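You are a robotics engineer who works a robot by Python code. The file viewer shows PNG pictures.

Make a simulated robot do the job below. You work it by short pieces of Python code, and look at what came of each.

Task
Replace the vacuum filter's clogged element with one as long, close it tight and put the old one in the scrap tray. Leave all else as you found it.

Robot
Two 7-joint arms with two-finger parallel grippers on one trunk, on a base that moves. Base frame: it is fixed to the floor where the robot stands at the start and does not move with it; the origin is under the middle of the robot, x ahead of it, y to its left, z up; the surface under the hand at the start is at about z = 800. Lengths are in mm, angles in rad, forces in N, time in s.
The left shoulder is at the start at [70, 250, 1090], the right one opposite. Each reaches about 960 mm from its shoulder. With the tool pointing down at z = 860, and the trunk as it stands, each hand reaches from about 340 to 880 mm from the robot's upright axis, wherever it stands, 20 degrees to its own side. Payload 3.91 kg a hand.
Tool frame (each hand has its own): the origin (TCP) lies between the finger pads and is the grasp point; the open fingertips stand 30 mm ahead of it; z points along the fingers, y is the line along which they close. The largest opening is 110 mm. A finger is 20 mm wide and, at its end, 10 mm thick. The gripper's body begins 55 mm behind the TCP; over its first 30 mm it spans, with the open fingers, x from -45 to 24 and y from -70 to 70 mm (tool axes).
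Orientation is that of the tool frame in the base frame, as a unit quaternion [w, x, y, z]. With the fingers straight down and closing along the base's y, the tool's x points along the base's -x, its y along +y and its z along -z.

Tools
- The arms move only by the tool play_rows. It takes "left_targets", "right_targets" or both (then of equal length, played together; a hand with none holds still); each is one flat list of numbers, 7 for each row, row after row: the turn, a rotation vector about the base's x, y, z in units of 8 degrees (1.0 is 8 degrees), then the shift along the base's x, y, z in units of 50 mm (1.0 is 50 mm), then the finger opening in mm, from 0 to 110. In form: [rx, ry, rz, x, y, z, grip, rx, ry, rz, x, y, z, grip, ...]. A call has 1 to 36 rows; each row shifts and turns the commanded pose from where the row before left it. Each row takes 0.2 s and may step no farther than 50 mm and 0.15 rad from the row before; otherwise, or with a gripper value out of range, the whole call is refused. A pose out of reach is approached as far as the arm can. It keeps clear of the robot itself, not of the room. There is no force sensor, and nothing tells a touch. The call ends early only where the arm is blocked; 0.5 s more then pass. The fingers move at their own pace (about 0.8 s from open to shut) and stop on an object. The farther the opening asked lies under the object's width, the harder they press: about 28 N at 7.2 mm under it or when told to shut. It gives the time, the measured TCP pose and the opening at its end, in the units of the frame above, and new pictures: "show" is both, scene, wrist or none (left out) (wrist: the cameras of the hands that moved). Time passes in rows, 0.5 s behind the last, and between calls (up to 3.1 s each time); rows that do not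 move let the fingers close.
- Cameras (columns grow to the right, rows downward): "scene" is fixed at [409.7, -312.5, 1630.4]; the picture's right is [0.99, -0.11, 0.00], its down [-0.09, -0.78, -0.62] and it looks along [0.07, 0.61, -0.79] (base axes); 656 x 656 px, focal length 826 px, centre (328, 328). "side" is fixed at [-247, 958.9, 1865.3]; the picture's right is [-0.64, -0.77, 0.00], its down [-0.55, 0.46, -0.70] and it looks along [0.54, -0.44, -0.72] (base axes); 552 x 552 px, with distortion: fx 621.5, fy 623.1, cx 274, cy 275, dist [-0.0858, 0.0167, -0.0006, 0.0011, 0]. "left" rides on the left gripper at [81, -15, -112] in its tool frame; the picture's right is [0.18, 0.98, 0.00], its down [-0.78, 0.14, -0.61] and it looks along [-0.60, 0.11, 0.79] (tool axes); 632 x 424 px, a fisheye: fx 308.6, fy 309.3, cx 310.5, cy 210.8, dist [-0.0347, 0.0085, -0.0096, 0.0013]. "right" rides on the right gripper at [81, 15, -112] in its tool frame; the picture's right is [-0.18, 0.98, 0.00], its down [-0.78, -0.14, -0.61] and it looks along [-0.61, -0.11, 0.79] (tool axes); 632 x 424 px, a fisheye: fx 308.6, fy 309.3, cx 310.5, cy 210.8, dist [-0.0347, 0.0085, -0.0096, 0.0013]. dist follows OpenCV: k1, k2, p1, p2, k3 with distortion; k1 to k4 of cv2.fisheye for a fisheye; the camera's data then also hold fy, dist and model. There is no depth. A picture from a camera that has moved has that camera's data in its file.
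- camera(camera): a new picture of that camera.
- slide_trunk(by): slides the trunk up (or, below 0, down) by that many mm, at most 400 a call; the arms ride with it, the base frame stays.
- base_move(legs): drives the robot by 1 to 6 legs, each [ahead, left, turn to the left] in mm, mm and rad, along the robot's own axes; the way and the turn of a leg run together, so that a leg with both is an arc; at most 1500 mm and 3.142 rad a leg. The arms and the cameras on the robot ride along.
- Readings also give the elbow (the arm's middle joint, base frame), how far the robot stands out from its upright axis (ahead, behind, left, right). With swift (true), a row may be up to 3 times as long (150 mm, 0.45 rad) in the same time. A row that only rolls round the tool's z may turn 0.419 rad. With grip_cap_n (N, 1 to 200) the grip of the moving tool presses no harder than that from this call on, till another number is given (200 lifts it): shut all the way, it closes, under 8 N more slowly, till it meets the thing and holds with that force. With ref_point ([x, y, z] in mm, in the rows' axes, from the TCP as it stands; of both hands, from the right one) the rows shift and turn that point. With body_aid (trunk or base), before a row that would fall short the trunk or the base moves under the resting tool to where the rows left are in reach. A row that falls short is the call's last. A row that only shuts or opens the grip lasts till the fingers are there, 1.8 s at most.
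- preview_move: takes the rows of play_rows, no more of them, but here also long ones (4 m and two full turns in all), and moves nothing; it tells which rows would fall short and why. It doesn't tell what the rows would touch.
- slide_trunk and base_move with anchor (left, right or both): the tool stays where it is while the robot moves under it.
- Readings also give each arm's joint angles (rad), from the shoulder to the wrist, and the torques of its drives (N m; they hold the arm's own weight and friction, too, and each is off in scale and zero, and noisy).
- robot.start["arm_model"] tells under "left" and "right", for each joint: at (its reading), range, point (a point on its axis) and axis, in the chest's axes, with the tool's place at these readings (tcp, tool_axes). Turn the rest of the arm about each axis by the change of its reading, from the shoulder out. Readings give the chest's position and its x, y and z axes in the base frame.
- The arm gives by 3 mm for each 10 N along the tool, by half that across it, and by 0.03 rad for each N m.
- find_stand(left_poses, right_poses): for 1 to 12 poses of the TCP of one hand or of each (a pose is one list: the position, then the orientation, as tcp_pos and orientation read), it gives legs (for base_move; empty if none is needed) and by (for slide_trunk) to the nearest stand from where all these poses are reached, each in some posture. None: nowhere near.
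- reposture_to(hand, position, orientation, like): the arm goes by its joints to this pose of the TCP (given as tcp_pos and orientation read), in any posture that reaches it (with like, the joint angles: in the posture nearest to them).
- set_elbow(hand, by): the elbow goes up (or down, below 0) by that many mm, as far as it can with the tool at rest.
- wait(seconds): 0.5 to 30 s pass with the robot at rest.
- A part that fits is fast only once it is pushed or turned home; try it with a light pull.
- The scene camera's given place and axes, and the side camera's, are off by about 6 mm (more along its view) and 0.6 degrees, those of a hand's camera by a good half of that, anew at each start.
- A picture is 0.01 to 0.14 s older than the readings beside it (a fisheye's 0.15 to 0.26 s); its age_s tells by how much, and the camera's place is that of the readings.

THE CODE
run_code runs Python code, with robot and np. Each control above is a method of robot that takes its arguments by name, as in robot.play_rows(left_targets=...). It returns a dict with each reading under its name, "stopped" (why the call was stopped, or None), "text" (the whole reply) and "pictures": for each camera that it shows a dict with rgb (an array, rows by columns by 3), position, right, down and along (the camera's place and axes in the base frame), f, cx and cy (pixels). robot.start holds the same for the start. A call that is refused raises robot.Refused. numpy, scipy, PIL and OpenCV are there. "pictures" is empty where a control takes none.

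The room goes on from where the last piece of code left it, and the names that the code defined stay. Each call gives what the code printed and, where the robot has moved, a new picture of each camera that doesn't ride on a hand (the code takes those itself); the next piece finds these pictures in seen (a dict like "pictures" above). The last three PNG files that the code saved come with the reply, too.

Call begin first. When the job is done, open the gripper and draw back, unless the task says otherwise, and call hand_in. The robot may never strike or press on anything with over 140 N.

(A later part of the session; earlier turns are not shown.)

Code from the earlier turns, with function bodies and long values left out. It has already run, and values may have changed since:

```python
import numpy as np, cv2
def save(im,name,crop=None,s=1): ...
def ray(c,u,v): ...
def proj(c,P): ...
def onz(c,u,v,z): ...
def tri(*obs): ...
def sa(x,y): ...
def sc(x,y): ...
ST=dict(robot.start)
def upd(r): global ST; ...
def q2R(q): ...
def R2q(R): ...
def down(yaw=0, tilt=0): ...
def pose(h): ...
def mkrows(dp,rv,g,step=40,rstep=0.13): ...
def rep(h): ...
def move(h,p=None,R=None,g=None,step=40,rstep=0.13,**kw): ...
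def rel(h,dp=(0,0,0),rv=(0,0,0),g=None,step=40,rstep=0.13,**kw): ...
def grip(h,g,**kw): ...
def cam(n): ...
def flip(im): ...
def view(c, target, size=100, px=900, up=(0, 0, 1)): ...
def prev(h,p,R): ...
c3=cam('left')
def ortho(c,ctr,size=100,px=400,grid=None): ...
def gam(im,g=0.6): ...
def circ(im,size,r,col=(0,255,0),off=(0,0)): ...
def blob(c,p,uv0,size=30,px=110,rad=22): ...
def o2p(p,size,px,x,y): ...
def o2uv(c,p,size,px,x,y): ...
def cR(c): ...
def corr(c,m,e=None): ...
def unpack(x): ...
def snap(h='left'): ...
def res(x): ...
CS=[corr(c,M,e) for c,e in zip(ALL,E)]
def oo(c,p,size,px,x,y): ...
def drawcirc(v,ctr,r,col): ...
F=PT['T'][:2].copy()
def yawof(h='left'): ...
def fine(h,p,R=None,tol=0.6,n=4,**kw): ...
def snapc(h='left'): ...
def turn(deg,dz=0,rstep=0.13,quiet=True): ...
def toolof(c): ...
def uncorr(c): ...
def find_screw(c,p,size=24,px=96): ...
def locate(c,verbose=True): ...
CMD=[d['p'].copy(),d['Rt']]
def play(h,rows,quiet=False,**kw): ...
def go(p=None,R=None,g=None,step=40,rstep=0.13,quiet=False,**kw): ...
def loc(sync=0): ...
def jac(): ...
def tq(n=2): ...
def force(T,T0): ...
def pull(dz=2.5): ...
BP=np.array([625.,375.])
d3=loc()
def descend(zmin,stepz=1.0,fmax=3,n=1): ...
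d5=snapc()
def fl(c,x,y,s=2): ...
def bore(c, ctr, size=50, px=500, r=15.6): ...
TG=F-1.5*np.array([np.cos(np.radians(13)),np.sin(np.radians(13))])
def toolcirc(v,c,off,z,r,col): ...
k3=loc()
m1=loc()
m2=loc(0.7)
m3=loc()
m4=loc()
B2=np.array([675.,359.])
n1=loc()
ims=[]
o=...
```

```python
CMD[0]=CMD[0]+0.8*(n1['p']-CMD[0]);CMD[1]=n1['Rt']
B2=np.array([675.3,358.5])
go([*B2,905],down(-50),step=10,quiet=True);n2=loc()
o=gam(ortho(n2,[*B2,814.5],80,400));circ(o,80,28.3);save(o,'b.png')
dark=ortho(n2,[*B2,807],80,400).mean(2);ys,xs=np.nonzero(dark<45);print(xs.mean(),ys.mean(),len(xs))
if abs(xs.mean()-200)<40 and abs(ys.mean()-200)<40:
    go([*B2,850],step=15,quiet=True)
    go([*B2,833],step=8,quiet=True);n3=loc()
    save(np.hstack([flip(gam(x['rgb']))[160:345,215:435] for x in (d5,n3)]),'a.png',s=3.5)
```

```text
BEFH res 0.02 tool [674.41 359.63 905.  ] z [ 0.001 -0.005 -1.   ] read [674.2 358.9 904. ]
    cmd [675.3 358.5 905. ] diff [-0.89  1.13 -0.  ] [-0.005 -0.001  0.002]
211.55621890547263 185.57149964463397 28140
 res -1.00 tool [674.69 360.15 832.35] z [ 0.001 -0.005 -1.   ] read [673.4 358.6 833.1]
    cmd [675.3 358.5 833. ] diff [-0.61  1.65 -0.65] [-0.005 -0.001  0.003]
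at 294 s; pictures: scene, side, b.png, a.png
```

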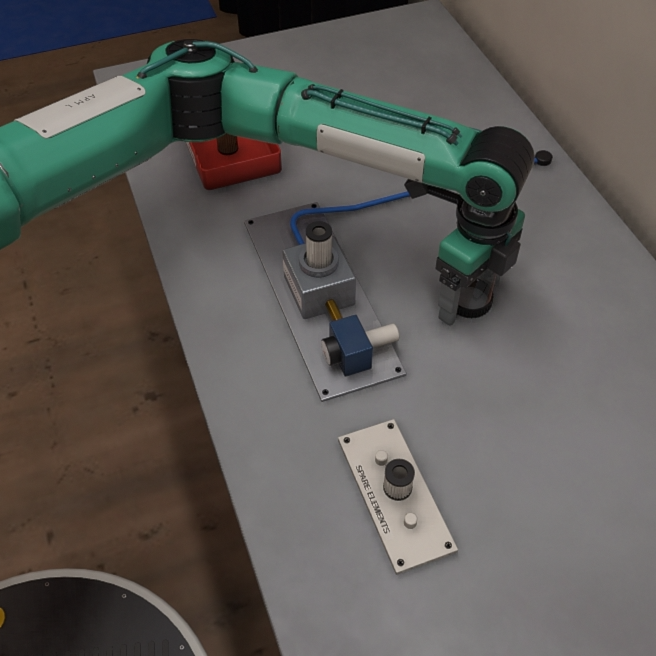

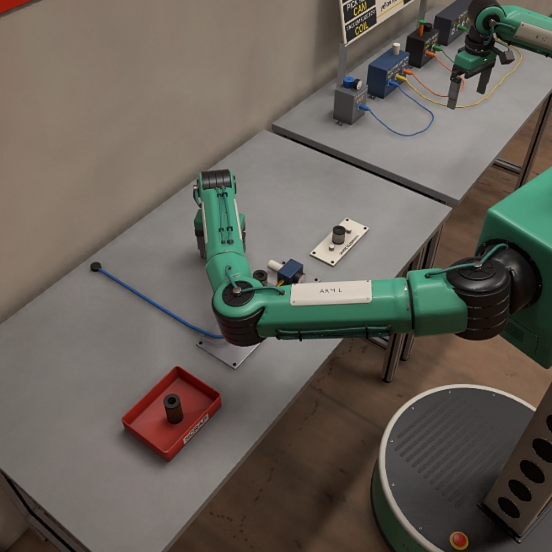

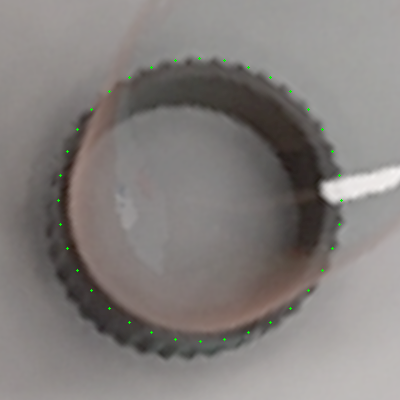

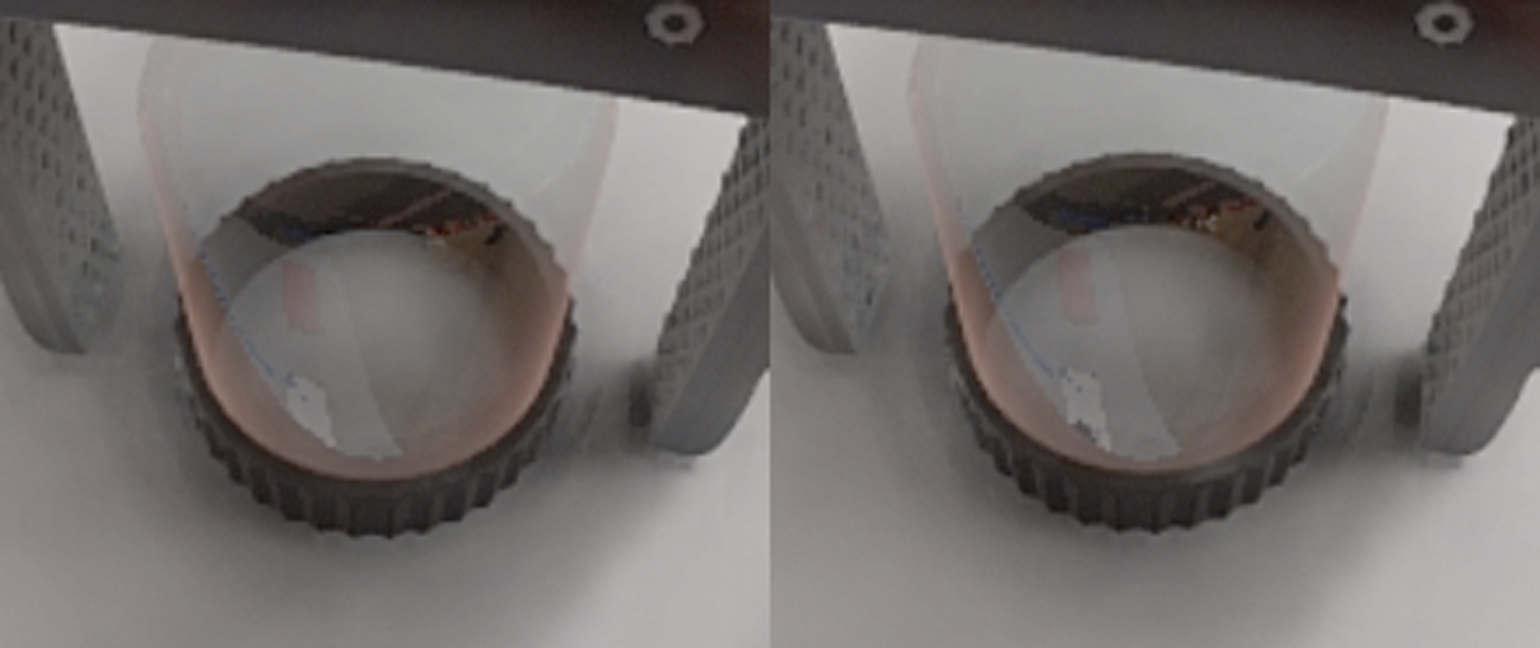

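```python
rel('left',(0.45,-0.65,0),quiet=True)
grip('left',62,quiet=True);grip('left',0)
go([*B2,860],step=10,quiet=True)
n4=snapc()
go([*B2,985],step=25,quiet=True)
go([*F,985],down(13),step=25,quiet=True);n5=loc(1.0)
go([*F,960],down(13),step=10,quiet=True);n6=loc(0.7)
save(np.hstack([flip(gam(x['rgb']))[160:345,215:435] for x in (d3,n4)]),'a.png',s=3.5)
save(flip(gam(n6['rgb']))[150:424,150:490],'b.png',s=3)
```

```text
left t 295.5 pos [673.8 358.4 833.6] yaw -49.9 z [-0.003 -0.007 -1.   ] w 56.6 j [1.325, 0.84, -1.351, 1.405, 1.408, -1.573, -0.325] tq [23.02, 3.64, 8.58, 1.06, -0.12, -0.01, -0.06] stopped None
ABCDEFH res 0.12 tool [480.27 394.78 983.91] z [ 0.002 -0.004 -1.   ] read [480.7 395.5 985.2]
    cmd [482.11 393.56 985.  ] diff [-1.84  1.23 -1.09] [-0.004 -0.002 -0.004]
ABCDEF res 0.10 tool [482.41 393.68 960.3 ] z [ 0.001  0.004 -1.   ] read [482.3 393.5 960. ]
    cmd [482.11 393.56 960.  ] diff [0.3  0.12 0.3 ] [ 0.004 -0.001  0.004]
at 303 s; pictures: scene, side, a.png, b.png
```

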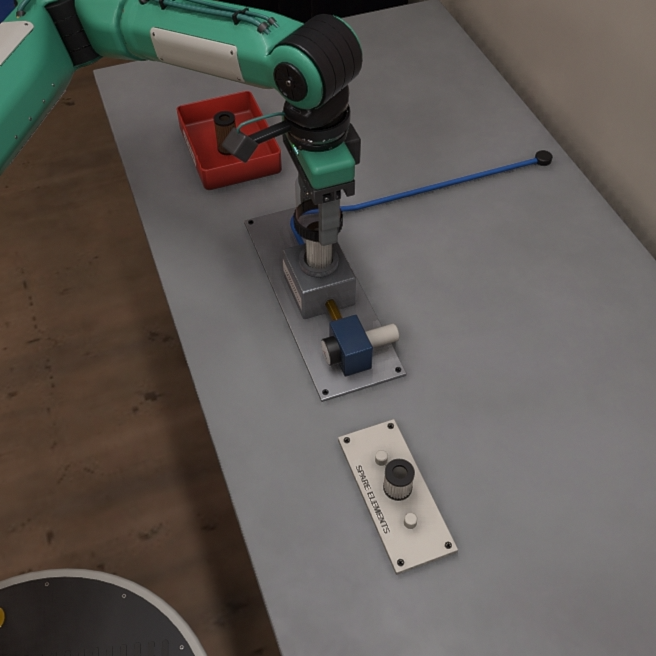

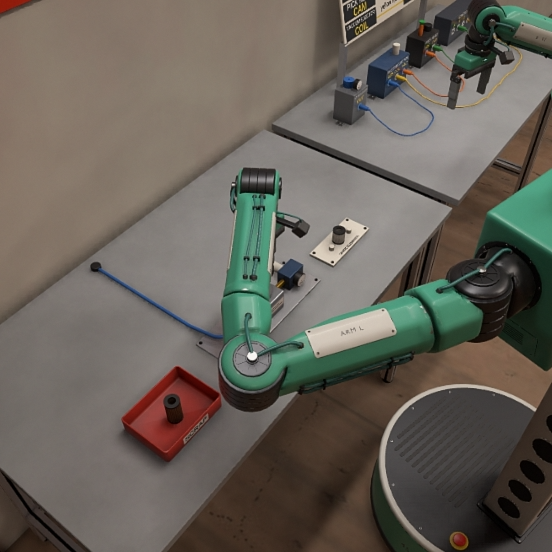

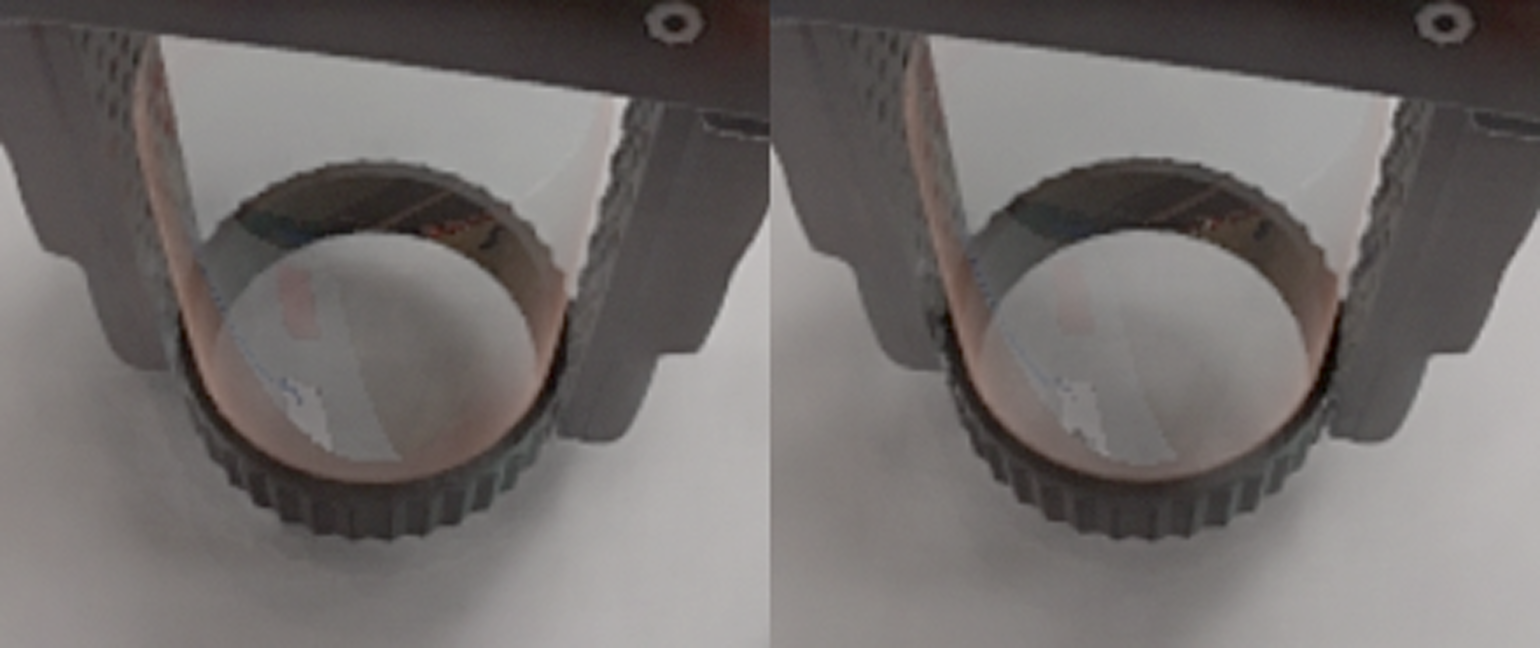

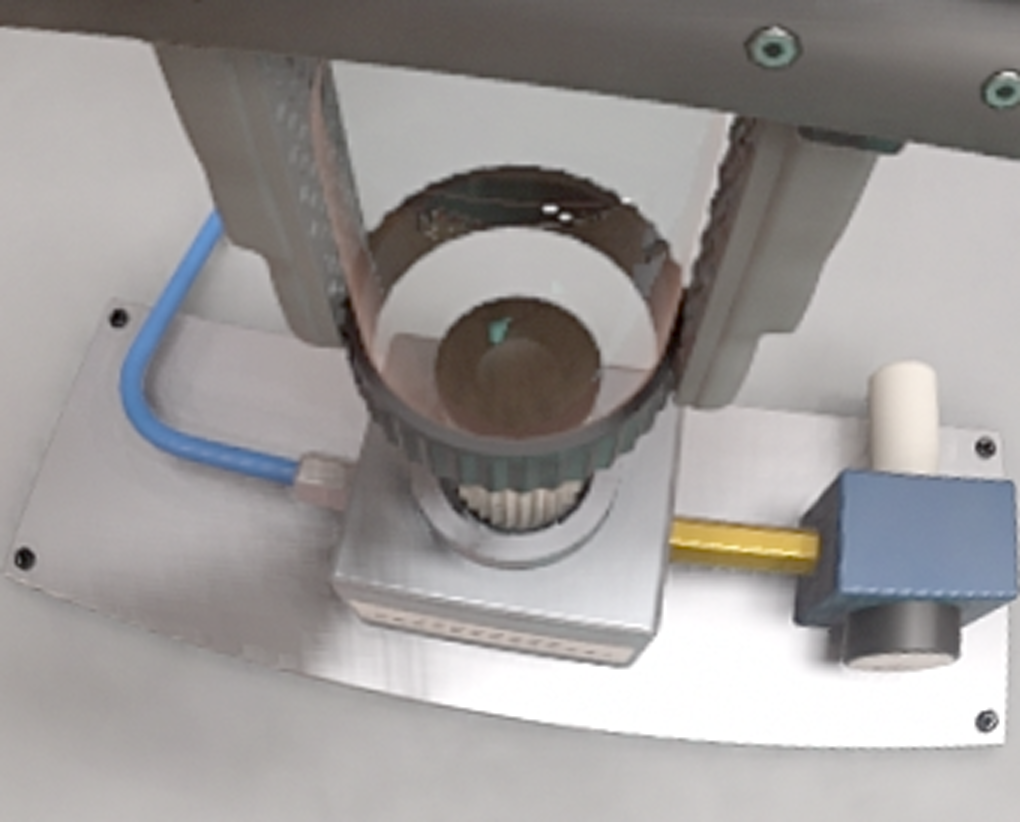

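```python
go([*F,930],down(13),step=8,quiet=True)
go([*F,909],down(13),step=6,quiet=True);p1=loc(0.7)
go([*F,907],down(115),quiet=True);p2=loc()
descend(893,1.5,fmax=4)
p3=snapc()
save(flip(gam(p3['rgb']))[150:380,180:460],'a.png',s=3)
```

```text
ABCDEF res 0.08 tool [481.96 393.08 908.58] z [-0.     0.004 -1.   ] read [481.6 393.1 909.8]
    cmd [482.11 393.56 909.  ] diff [-0.15 -0.48 -0.42] [0.004 0.    0.004]
 res -1.00 tool [481.21 392.45 906.54] z [ 0.005 -0.002 -1.   ] read [480.9 392.7 905.9]
    cmd [482.11 393.56 907.  ] diff [-0.9  -1.1  -0.46] [-0.002 -0.005 -0.004]
z cmd 905.5 read 905.9 [-0.  -0.4 -0.1]
z cmd 904.0 read 905.0 [-0.2 -0.2  0. ]
z cmd 902.5 read 903.1 [-0.   0.8  2. ]
z cmd 901.0 read 903.0 [0.4 1.7 5.1]
at 316 s; pictures: scene, side, a.png
```

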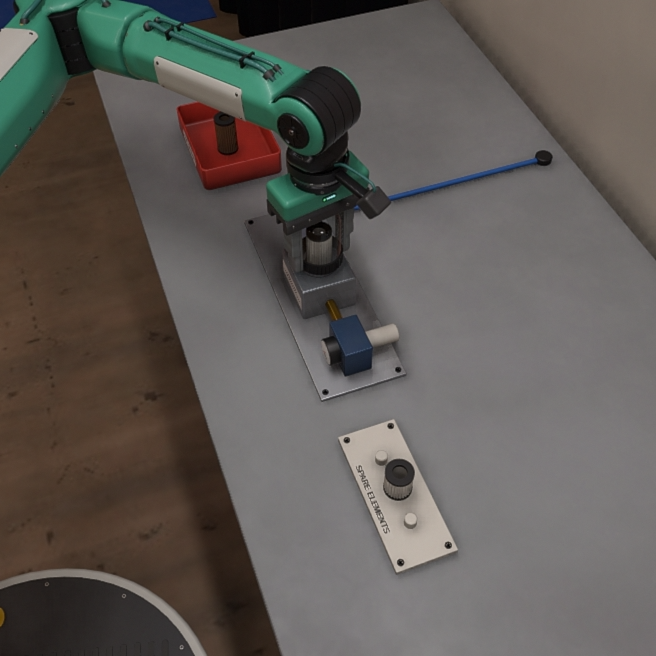

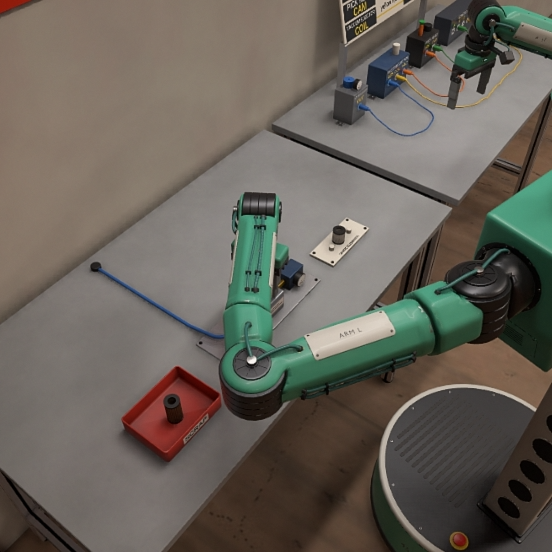

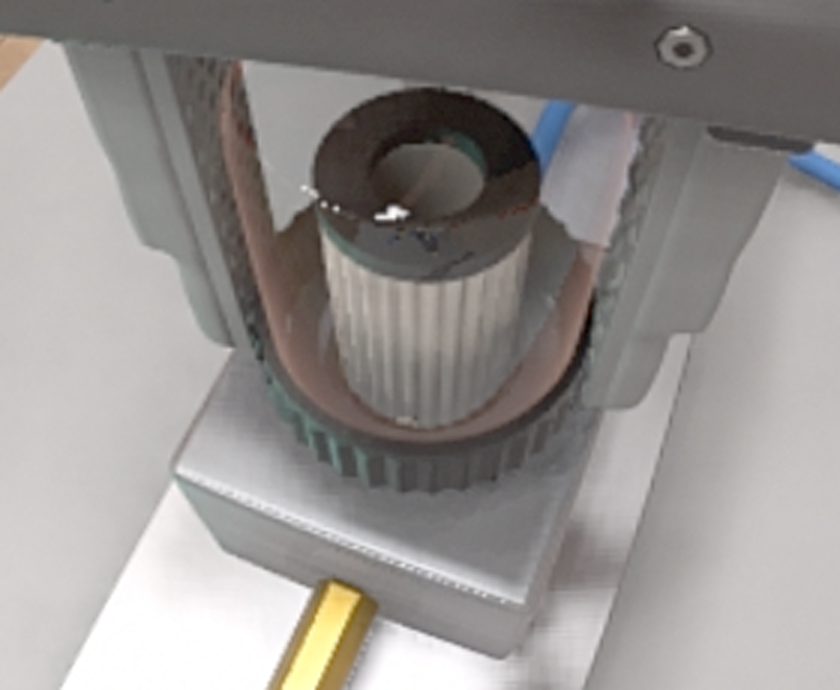

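```python
go([*F,907],quiet=True)
go([*F,906],down(13),quiet=True);p4=loc(1.0)
go([*F,905.5],down(13),quiet=True);p5=loc()
v=view(p5,p5['p']+[0,0,-30],85,900);v['rgb']=gam(v['rgb'])
toolcirc(v,p5,(0,0),33.5,28.3,(0,255,0));toolcirc(v,p5,(0,0),18.5,28.3,(255,0,0));drawcirc(v,[*F,867],24.5,(0,255,255))
save(v['rgb'],'a.png')
descend(896,1.0,fmax=4)
p6=loc()
```

```text
ABCDEF res 0.07 tool [482.63 392.45 905.56] z [-0.004 -0.007 -1.   ] read [482.6 391.8 906. ]
    cmd [482.11 393.56 906.  ] diff [ 0.52 -1.11 -0.44] [-0.007  0.004 -0.002]
ABCDEF res 0.11 tool [482.27 393.99 905.43] z [ 0.006  0.001 -1.   ] read [482.6 395.  906.3]
    cmd [482.11 393.56 905.5 ] diff [ 0.16  0.43 -0.07] [ 0.001 -0.006 -0.002]
z cmd 904.5 read 904.7 [ 0.4  0.2 -0.7]
z cmd 903.5 read 904.6 [ 0.3  0.5 -0.4]
z cmd 902.5 read 903.2 [ 0.2 -0.2 -0.4]
z cmd 901.5 read 902.3 [-0.2  0.3  0. ]
z cmd 900.5 read 900.9 [-0.  -0.8 -0.2]
z cmd 899.5 read 899.1 [ 0.8 -0.1 -0.7]
z cmd 898.5 read 898.5 [ 0.8 -1.  -0.3]
z cmd 897.5 read 898.5 [ 0.9 -1.3 -0.4]
z cmd 896.5 read 897.9 [ 1.8 -2.9 -0.7]
z cmd 896.0 read 897.9 [ 0.7 -1.4 -0.3]
ABCDEF res 0.12 tool [481.93 393.79 896.59] z [ 0.007 -0.002 -1.   ] read [480.9 392.6 897.9]
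    cmd [482.11 393.56 896.  ] diff [-0.17  0.23  0.59] [-0.002 -0.007 -0.003]
at 333 s; pictures: scene, side, a.png
```

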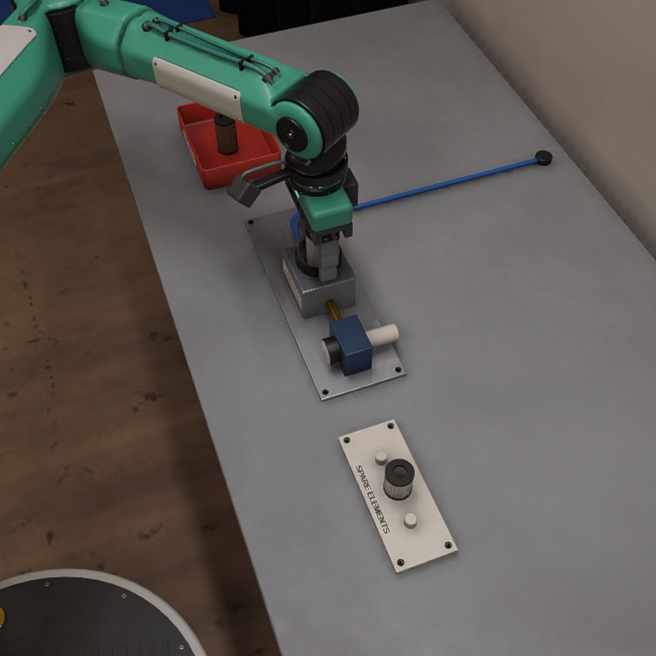

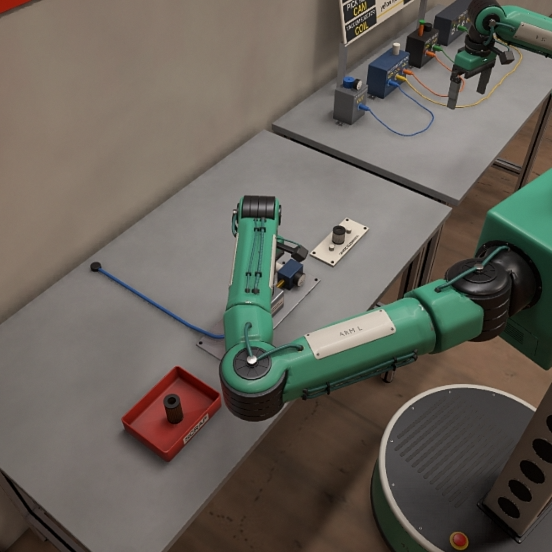

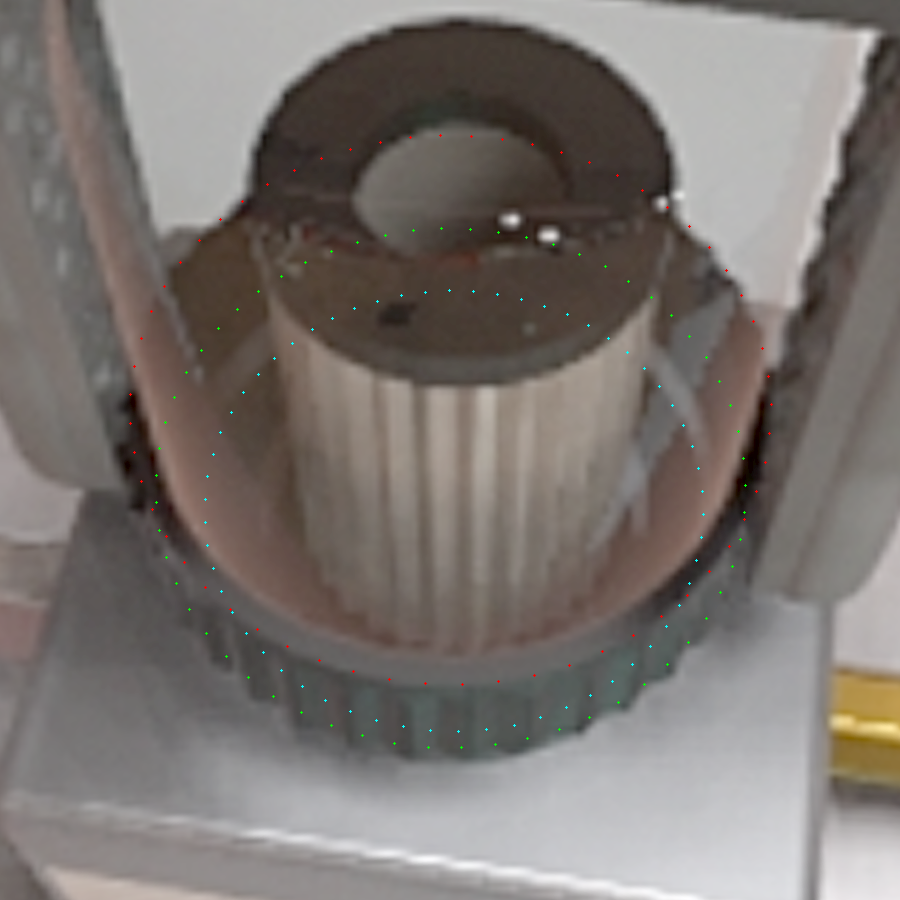

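```python
T0=tq(3)
descend(891,0.8,fmax=3.5)
p7=loc()
```

```text
z cmd 895.2 read 897.9 [0.4 0.5 2.7]
z cmd 894.4 read 897.9 [0.3 0.9 4.8]
ACDEF res 0.03 tool [482.   393.66 896.56] z [ 0.006 -0.    -1.   ] read [480.9 392.5 897.9]
    cmd [482.11 393.56 894.4 ] diff [-0.11  0.1   2.16] [-0.    -0.006 -0.003]
at 339 s; pictures: scene, side
```

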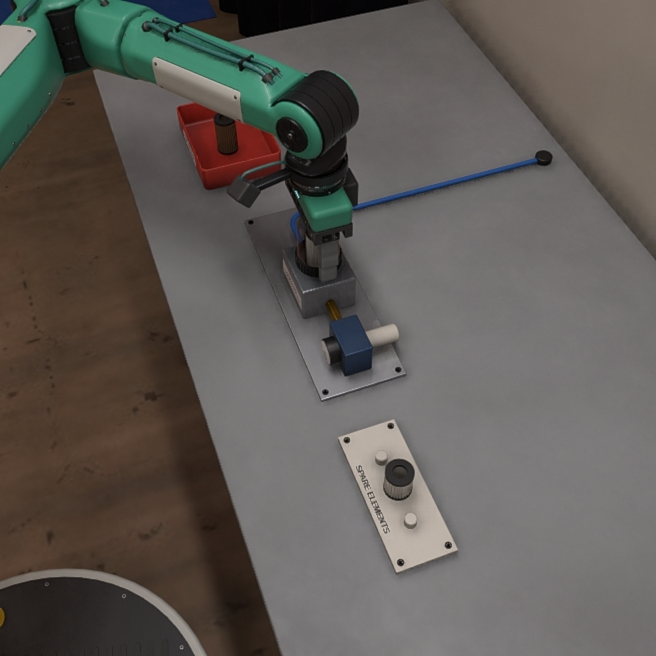

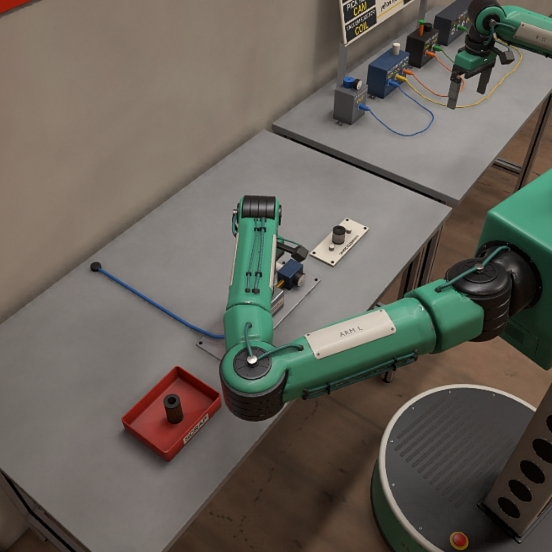

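```python
IN=0
for i in range(6):
    turn(-33,dz=-0.23);IN+=33;print('   ',IN,force(tq(1),T0).round(2))
p8=loc()
f=pull(5)
```

```text
t 340.0 pos [480.8, 392.3, 897.7] yaw -20.1 w 56.6 j7 0.396 tq [10.42, 6.1, 6.68, -0.63, -0.27, -0.86, -0.07] None
    33 [ 3.32 -2.93  3.89  0.09  0.12  0.08]
t 342.0 pos [480.7, 392.1, 897.5] yaw -53.1 w 56.6 j7 -0.18 tq [11.6, 6.21, 6.9, -1.41, -0.53, -0.38, -0.08] None
    66 [ 0.31 -2.68  4.28  0.23  0.17  0.06]
t 343.8 pos [481.2, 393.4, 897.8] yaw -86.2 w 56.6 j7 -0.759 tq [11.64, 5.81, 6.97, -1.53, -0.59, -0.42, -0.06] None
    99 [-0.03 -2.78  3.74  0.18  0.19  0.08]
t 345.6 pos [481.0, 393.4, 897.6] yaw -119.1 w 56.6 j7 -1.335 tq [11.38, 6.3, 6.9, -1.46, -0.6, -0.28, -0.08] None
    132 [ 0.47 -2.5   3.8   0.15  0.2   0.07]
t 347.8 pos [480.9, 393.6, 897.4] yaw -152.2 w 56.6 j7 -1.911 tq [12.29, 4.51, 7.5, -0.74, -0.35, 0.08, -0.03] None
    165 [-0.06  0.34  2.93  0.11  0.06  0.03]
t 349.6 pos [480.8, 393.8, 897.3] yaw 174.6 w 56.6 j7 -2.487 tq [12.19, 4.47, 7.61, -0.17, -0.3, -0.27, -0.09] None
    198 [0.27 0.43 2.94 0.07 0.07 0.03]
BCDEF res 0.08 tool [482.06 393.41 895.41] z [-0.012 -0.001 -1.   ] read [480.8 393.8 897.3]
    cmd [482.11 393.56 893.02] diff [-0.04 -0.14  2.39] [-0.001  0.012 -0.008]
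  pull [ 1.4 -1.5 -9.6  0.1  0.2 -0. ] z 897.3
at 353 s; pictures: scene, side
```

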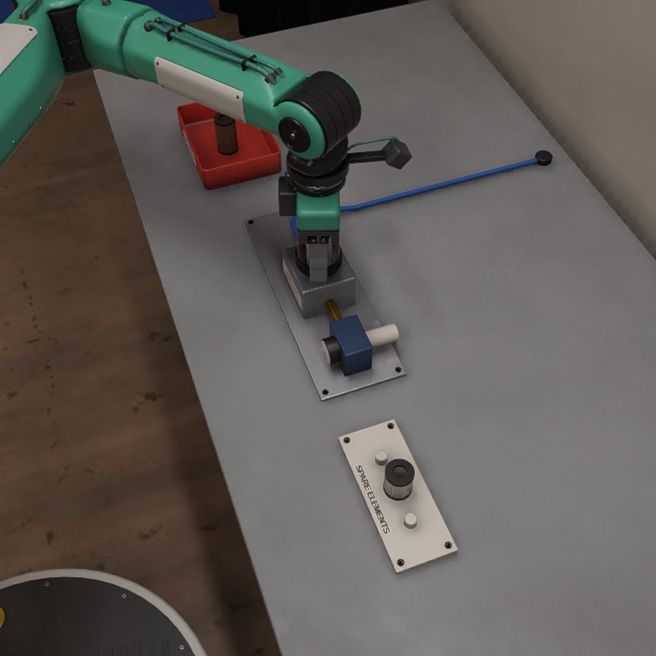

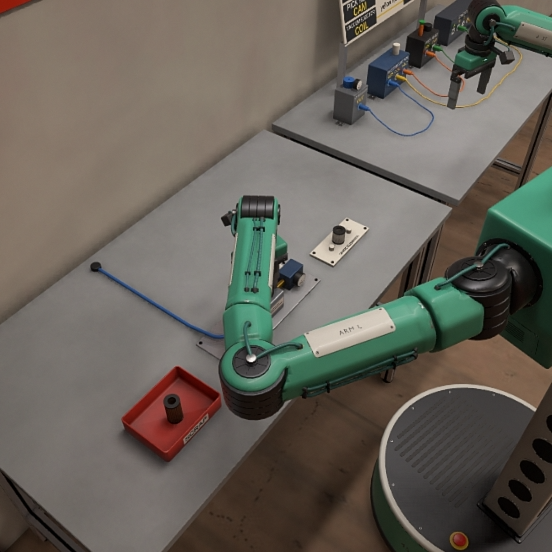

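```python
def regrip(z):
    rel('left',(0,0,1.5),quiet=True)
    grip('left',78,quiet=True)
    rel('left',(0,0,0),(0,0,np.radians(((13-yawof())%360))),rstep=0.3,quiet=True)
    go([*F,z],down(13),quiet=True);loc(0.6)
    go([*F,z],down(115),quiet=True)
    T=tq(3);grip('left',0,quiet=True);print(ST['left_width'],force(tq(),T).round(2));return T
T0=regrip(895.5)
for i in range(6):
    turn(-50,dz=-0.3);IN+=50;f=force(tq(1),T0);print('   ',IN,f.round(2))
    if abs(f[5])>0.3:break
p9=loc()
```

```text
ABCDEF res 0.13 tool [481.28 394.96 897.36] z [ 0.005 -0.001 -1.   ] read [479.8 394.1 898.3]
    cmd [482.11 393.56 895.5 ] diff [-0.83  1.41  1.86] [-0.001 -0.005 -0.002]
56.4 [ 0.47  3.1   0.35 -0.14 -0.09 -0.02]
t 365.9 pos [480.1, 391.9, 895.4] yaw 64.6 w 56.4 j7 1.883 tq [13.1, 5.8, 8.3, -0.07, -0.2, -0.09, -0.1] None
    248 [ 0.9  -0.98 -0.3   0.04  0.11 -0.09]
t 368.1 pos [479.6, 392.2, 895.2] yaw 14.6 w 56.4 j7 1.011 tq [13.32, 5.67, 8.82, -0.9, -0.51, 0.33, -0.03] None
    298 [-2.45 -0.93  0.55  0.05  0.02 -0.01]
t 370.3 pos [480.7, 394.7, 895.5] yaw -35.2 w 56.4 j7 0.136 tq [13.54, 4.0, 9.15, -0.26, -0.2, 0.72, -0.06] None
    348 [-2.92  2.36  0.16 -0.08  0.06  0.01]
t 372.5 pos [481.1, 395.0, 895.2] yaw -84.9 w 56.4 j7 -0.733 tq [13.93, 3.87, 9.2, 0.89, 0.48, 0.29, -0.1] None
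    398 [ 1.28  4.24 -1.99 -0.1   0.08  0.07]
t 374.7 pos [481.1, 393.3, 893.9] yaw -134.8 w 56.4 j7 -1.606 tq [13.83, 2.73, 9.35, 1.1, 0.54, 0.34, -0.1] None
    448 [-0.24  5.04 -2.57 -0.17 -0.14  0.02]
t 377.4 pos [481.4, 392.9, 893.7] yaw 175.1 w 56.4 j7 -2.482 tq [16.08, 4.89, 10.26, 0.91, 0.25, 0.1, -0.03] None
    498 [ 0.91  1.81 -5.32 -0.1   0.11 -0.11]
BCDEF res 0.10 tool [482.99 393.48 893.62] z [-0.005 -0.004 -1.   ] read [481.4 392.9 893.7]
    cmd [482.11 393.56 893.7 ] diff [ 0.88 -0.08 -0.08] [-0.004  0.005 -0.001]
at 379 s; pictures: scene, side
```

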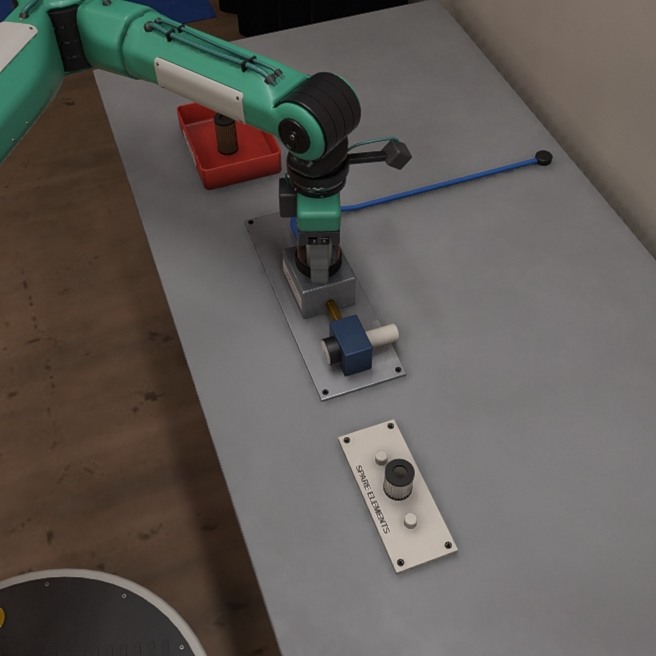

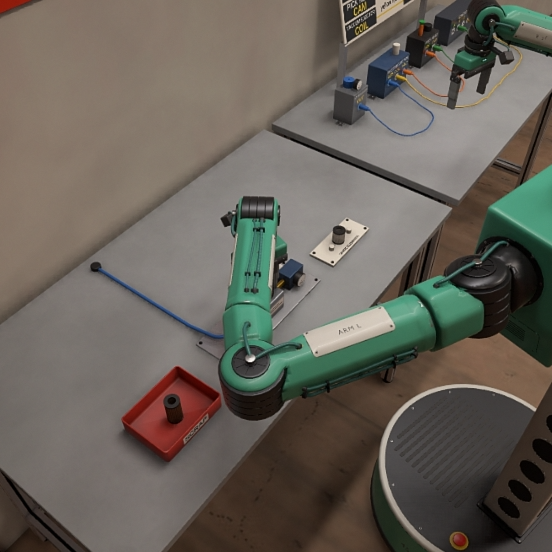

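```python
T0=regrip(894.5)
def step(deg,dz,n=2):
    global IN
    rel('left',(0,0,dz),(0,0,np.radians(-deg)),rstep=0.08,quiet=True);IN+=deg
    T=tq(n);f=force(T,T0);x=CMD[1].apply([-1,0,0]);lag=(yawof()-np.degrees(np.arctan2(x[1],x[0]))+180)%360-180
    print(IN,'yaw %.1f lag %.1f'%(yawof(),lag),'w',ST['left_width'],'z',ST['left_tcp_pos'][2],'t7 %.2f'%(T[6]-T0[6]),f[:3].round(1),ST['stopped']);return T[6]-T0[6]
for deg in (50,50,40,20,10,10,10,10,10,10,10,10,10,10,10,10,10):
    t=step(deg,-deg*2.3/360)
    if t<-0.3:break
```

```text
ABCDEF res 0.16 tool [481.63 392.94 896.41] z [ 0.002  0.005 -1.   ] read [482.7 392.1 896.6]
    cmd [482.11 393.56 894.5 ] diff [-0.48 -0.61  1.91] [ 0.005 -0.002 -0.004]
56.2 [ 1.31  2.1  -0.3   0.01  0.01 -0.05]
548 yaw 65.1 lag 0.1 w 56.2 z 895.7 t7 -0.02 [ 5.   1.1 -0.3] None
598 yaw 15.1 lag 0.1 w 56.2 z 895.6 t7 -0.02 [ 1.1  2.1 -0.1] None
638 yaw -25.0 lag 0.0 w 56.2 z 895.4 t7 0.00 [ 1.   3.1 -1.8] None
658 yaw -44.9 lag 0.1 w 56.2 z 895.3 t7 0.01 [ 0.5  3.2 -0.1] None
668 yaw -54.7 lag 0.3 w 56.2 z 895.2 t7 -0.00 [0.9 2.8 0.6] None
678 yaw -64.9 lag 0.1 w 56.2 z 895.2 t7 0.05 [ 0.9  1.9 -2.7] None
688 yaw -74.9 lag 0.1 w 56.2 z 895.1 t7 -0.01 [ 0.1  2.3 -2.7] None
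698 yaw -84.6 lag 0.4 w 56.2 z 895.1 t7 -0.03 [ 0.2  2.2 -2.7] None
708 yaw -94.5 lag 0.5 w 56.2 z 894.3 t7 -0.20 [ 2.9  2.2 -3.1] None
718 yaw -104.4 lag 0.6 w 56.2 z 894.3 t7 -0.30 [-0.5  1.8 -2.7] None
728 yaw -112.7 lag 2.3 w 56.4 z 895.0 t7 -1.10 [-0.8 -1.6 -0.8] None
at 417 s; pictures: scene, side
```

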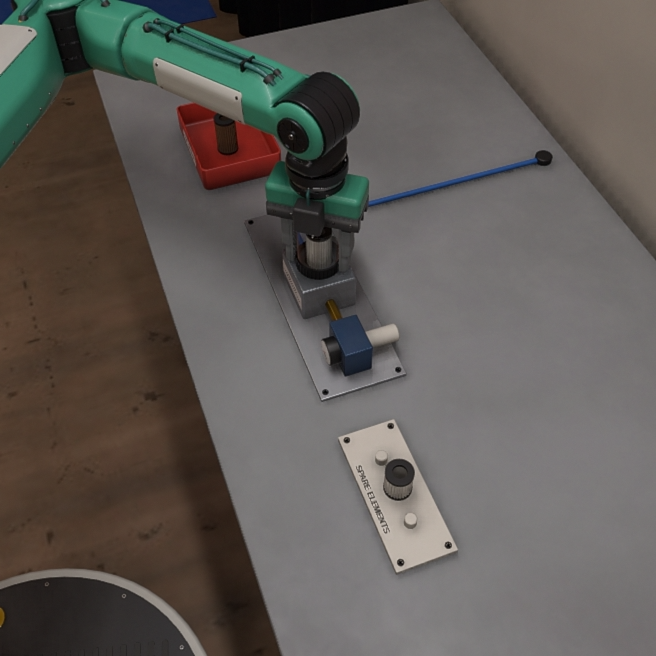

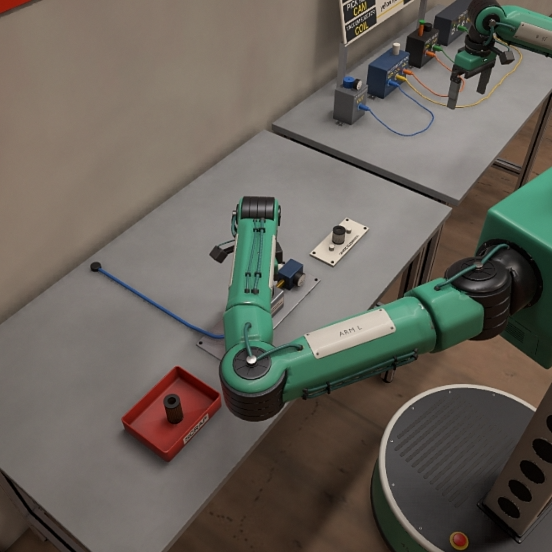

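```python
rel('left',(0,0,0),(0,0,np.radians(1.5)),quiet=True);print(tq(2)[6]-T0[6])
grip('left',85,quiet=True)
go([*F,985],step=15,quiet=True)
go([*F,990],down(13),g=110,quiet=True);q1=loc()
go([405,378,990],down(13),quiet=True)
go(CS[1]['position']*0+toolof(c3)[0],down(13,-20),quiet=True);q2=loc()
vs=[]
for c in (CS[1],q2):
    v=view(c,[*F,890],110,800);v['rgb']=gam(v['rgb'])
    drawcirc(v,[*F,916],15.8,(0,255,0));drawcirc(v,[*F,859.5],28.5,(255,0,0));drawcirc(v,[*F,874.5],28.5,(255,255,0));vs.append(v['rgb'])
save(np.hstack(vs),'a.png')
save(flip(gam(q2['rgb'],.8)),'b.png',s=2)
```

```text
-0.29333333333333333
ABCDEFH res 0.07 tool [481.69 392.81 991.81] z [-0.002  0.    -1.   ] read [481.3 391.5 992.2]
    cmd [482.11 393.56 990.  ] diff [-0.42 -0.74  1.81] [0.    0.002 0.   ]
ADEFH res 0.03 tool [404.7  377.11 943.45] z [ 0.338  0.075 -0.938] read [404.3 376.4 944.9]
    cmd [406.07 378.07 942.04] diff [-1.37 -0.96  1.42] [-0.002 -0.005  0.002]
at 428 s; pictures: scene, side, a.png, b.png
```

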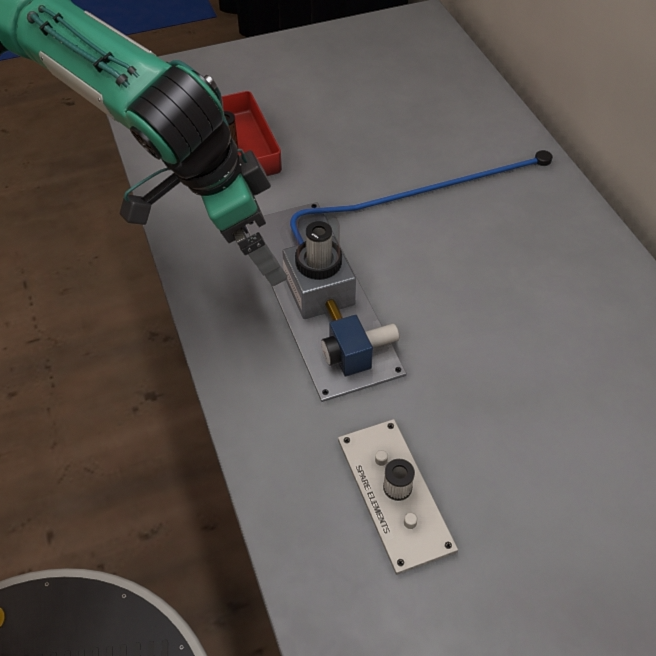

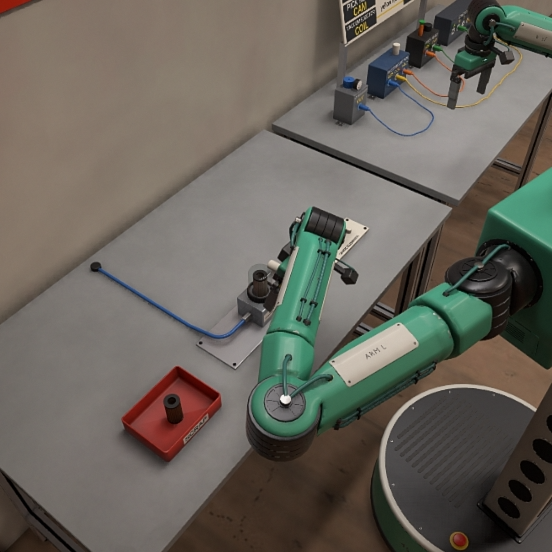

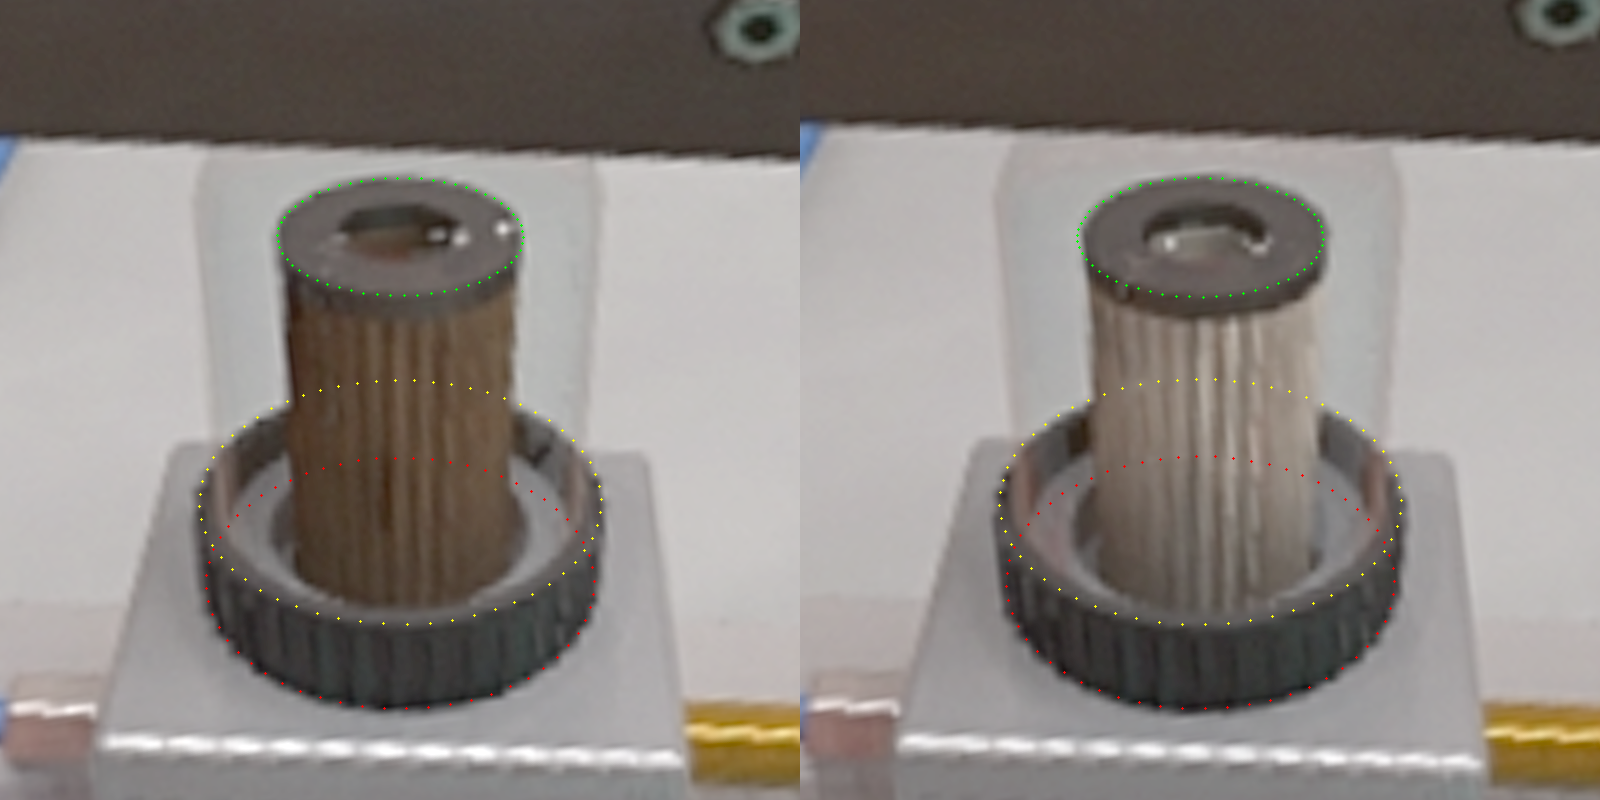

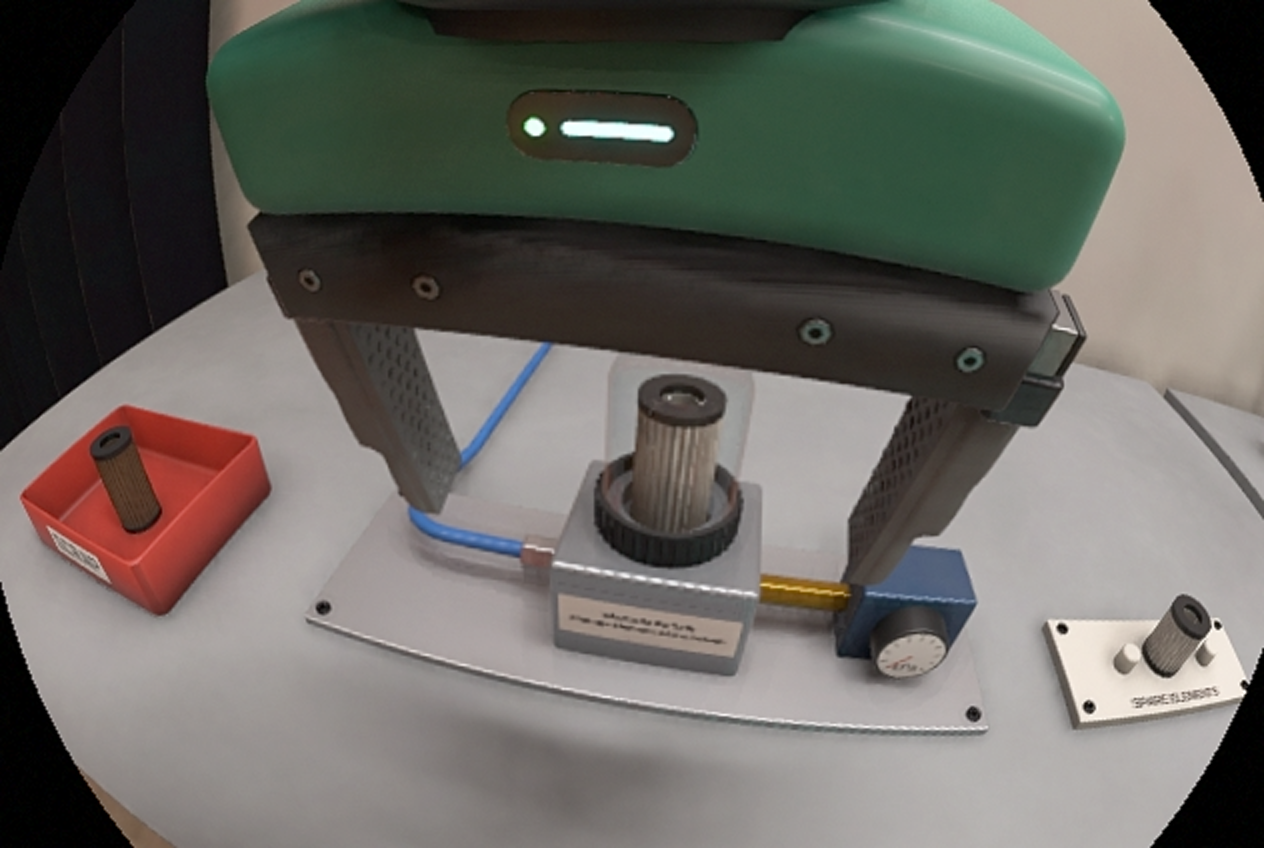

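```python
go([405,385,1000],down(13),quiet=True)
go([450,520,1075],down(0))
upd(robot.wait(seconds=2))
```

```text
left t 430.5 pos [ 448.6  518.1 1079.5] yaw 0.0 z [ 0.006  0.    -1.   ] w 109.8 j [1.635, 1.447, -1.162, 1.862, 1.719, -2.012, 0.45] tq [9.26, -0.23, 7.14, -1.56, -0.17, -0.08, -0.07] stopped None
at 432 s; pictures: scene, side
```

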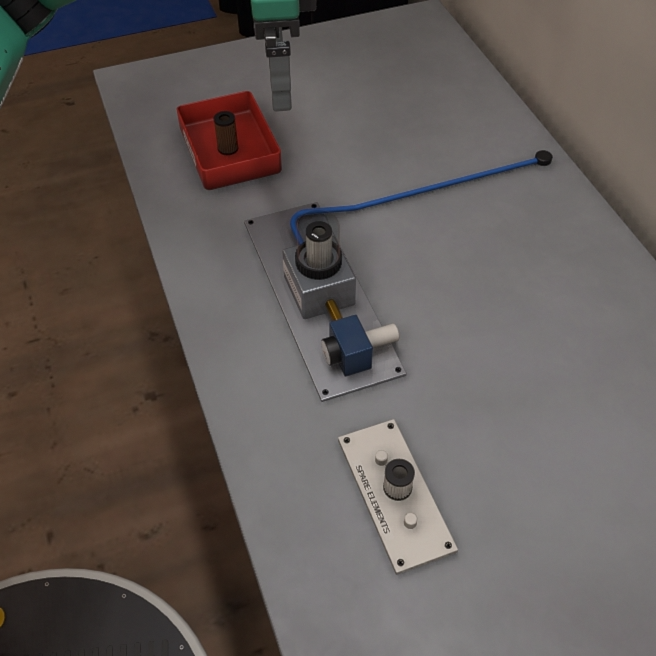

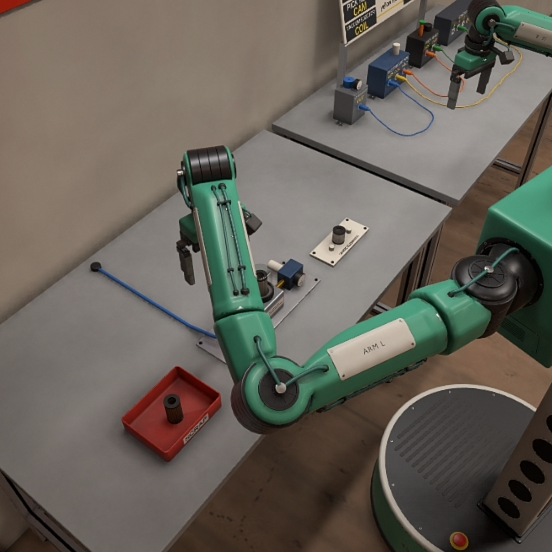

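Request:
hand_in()

```text
Handed in.
```

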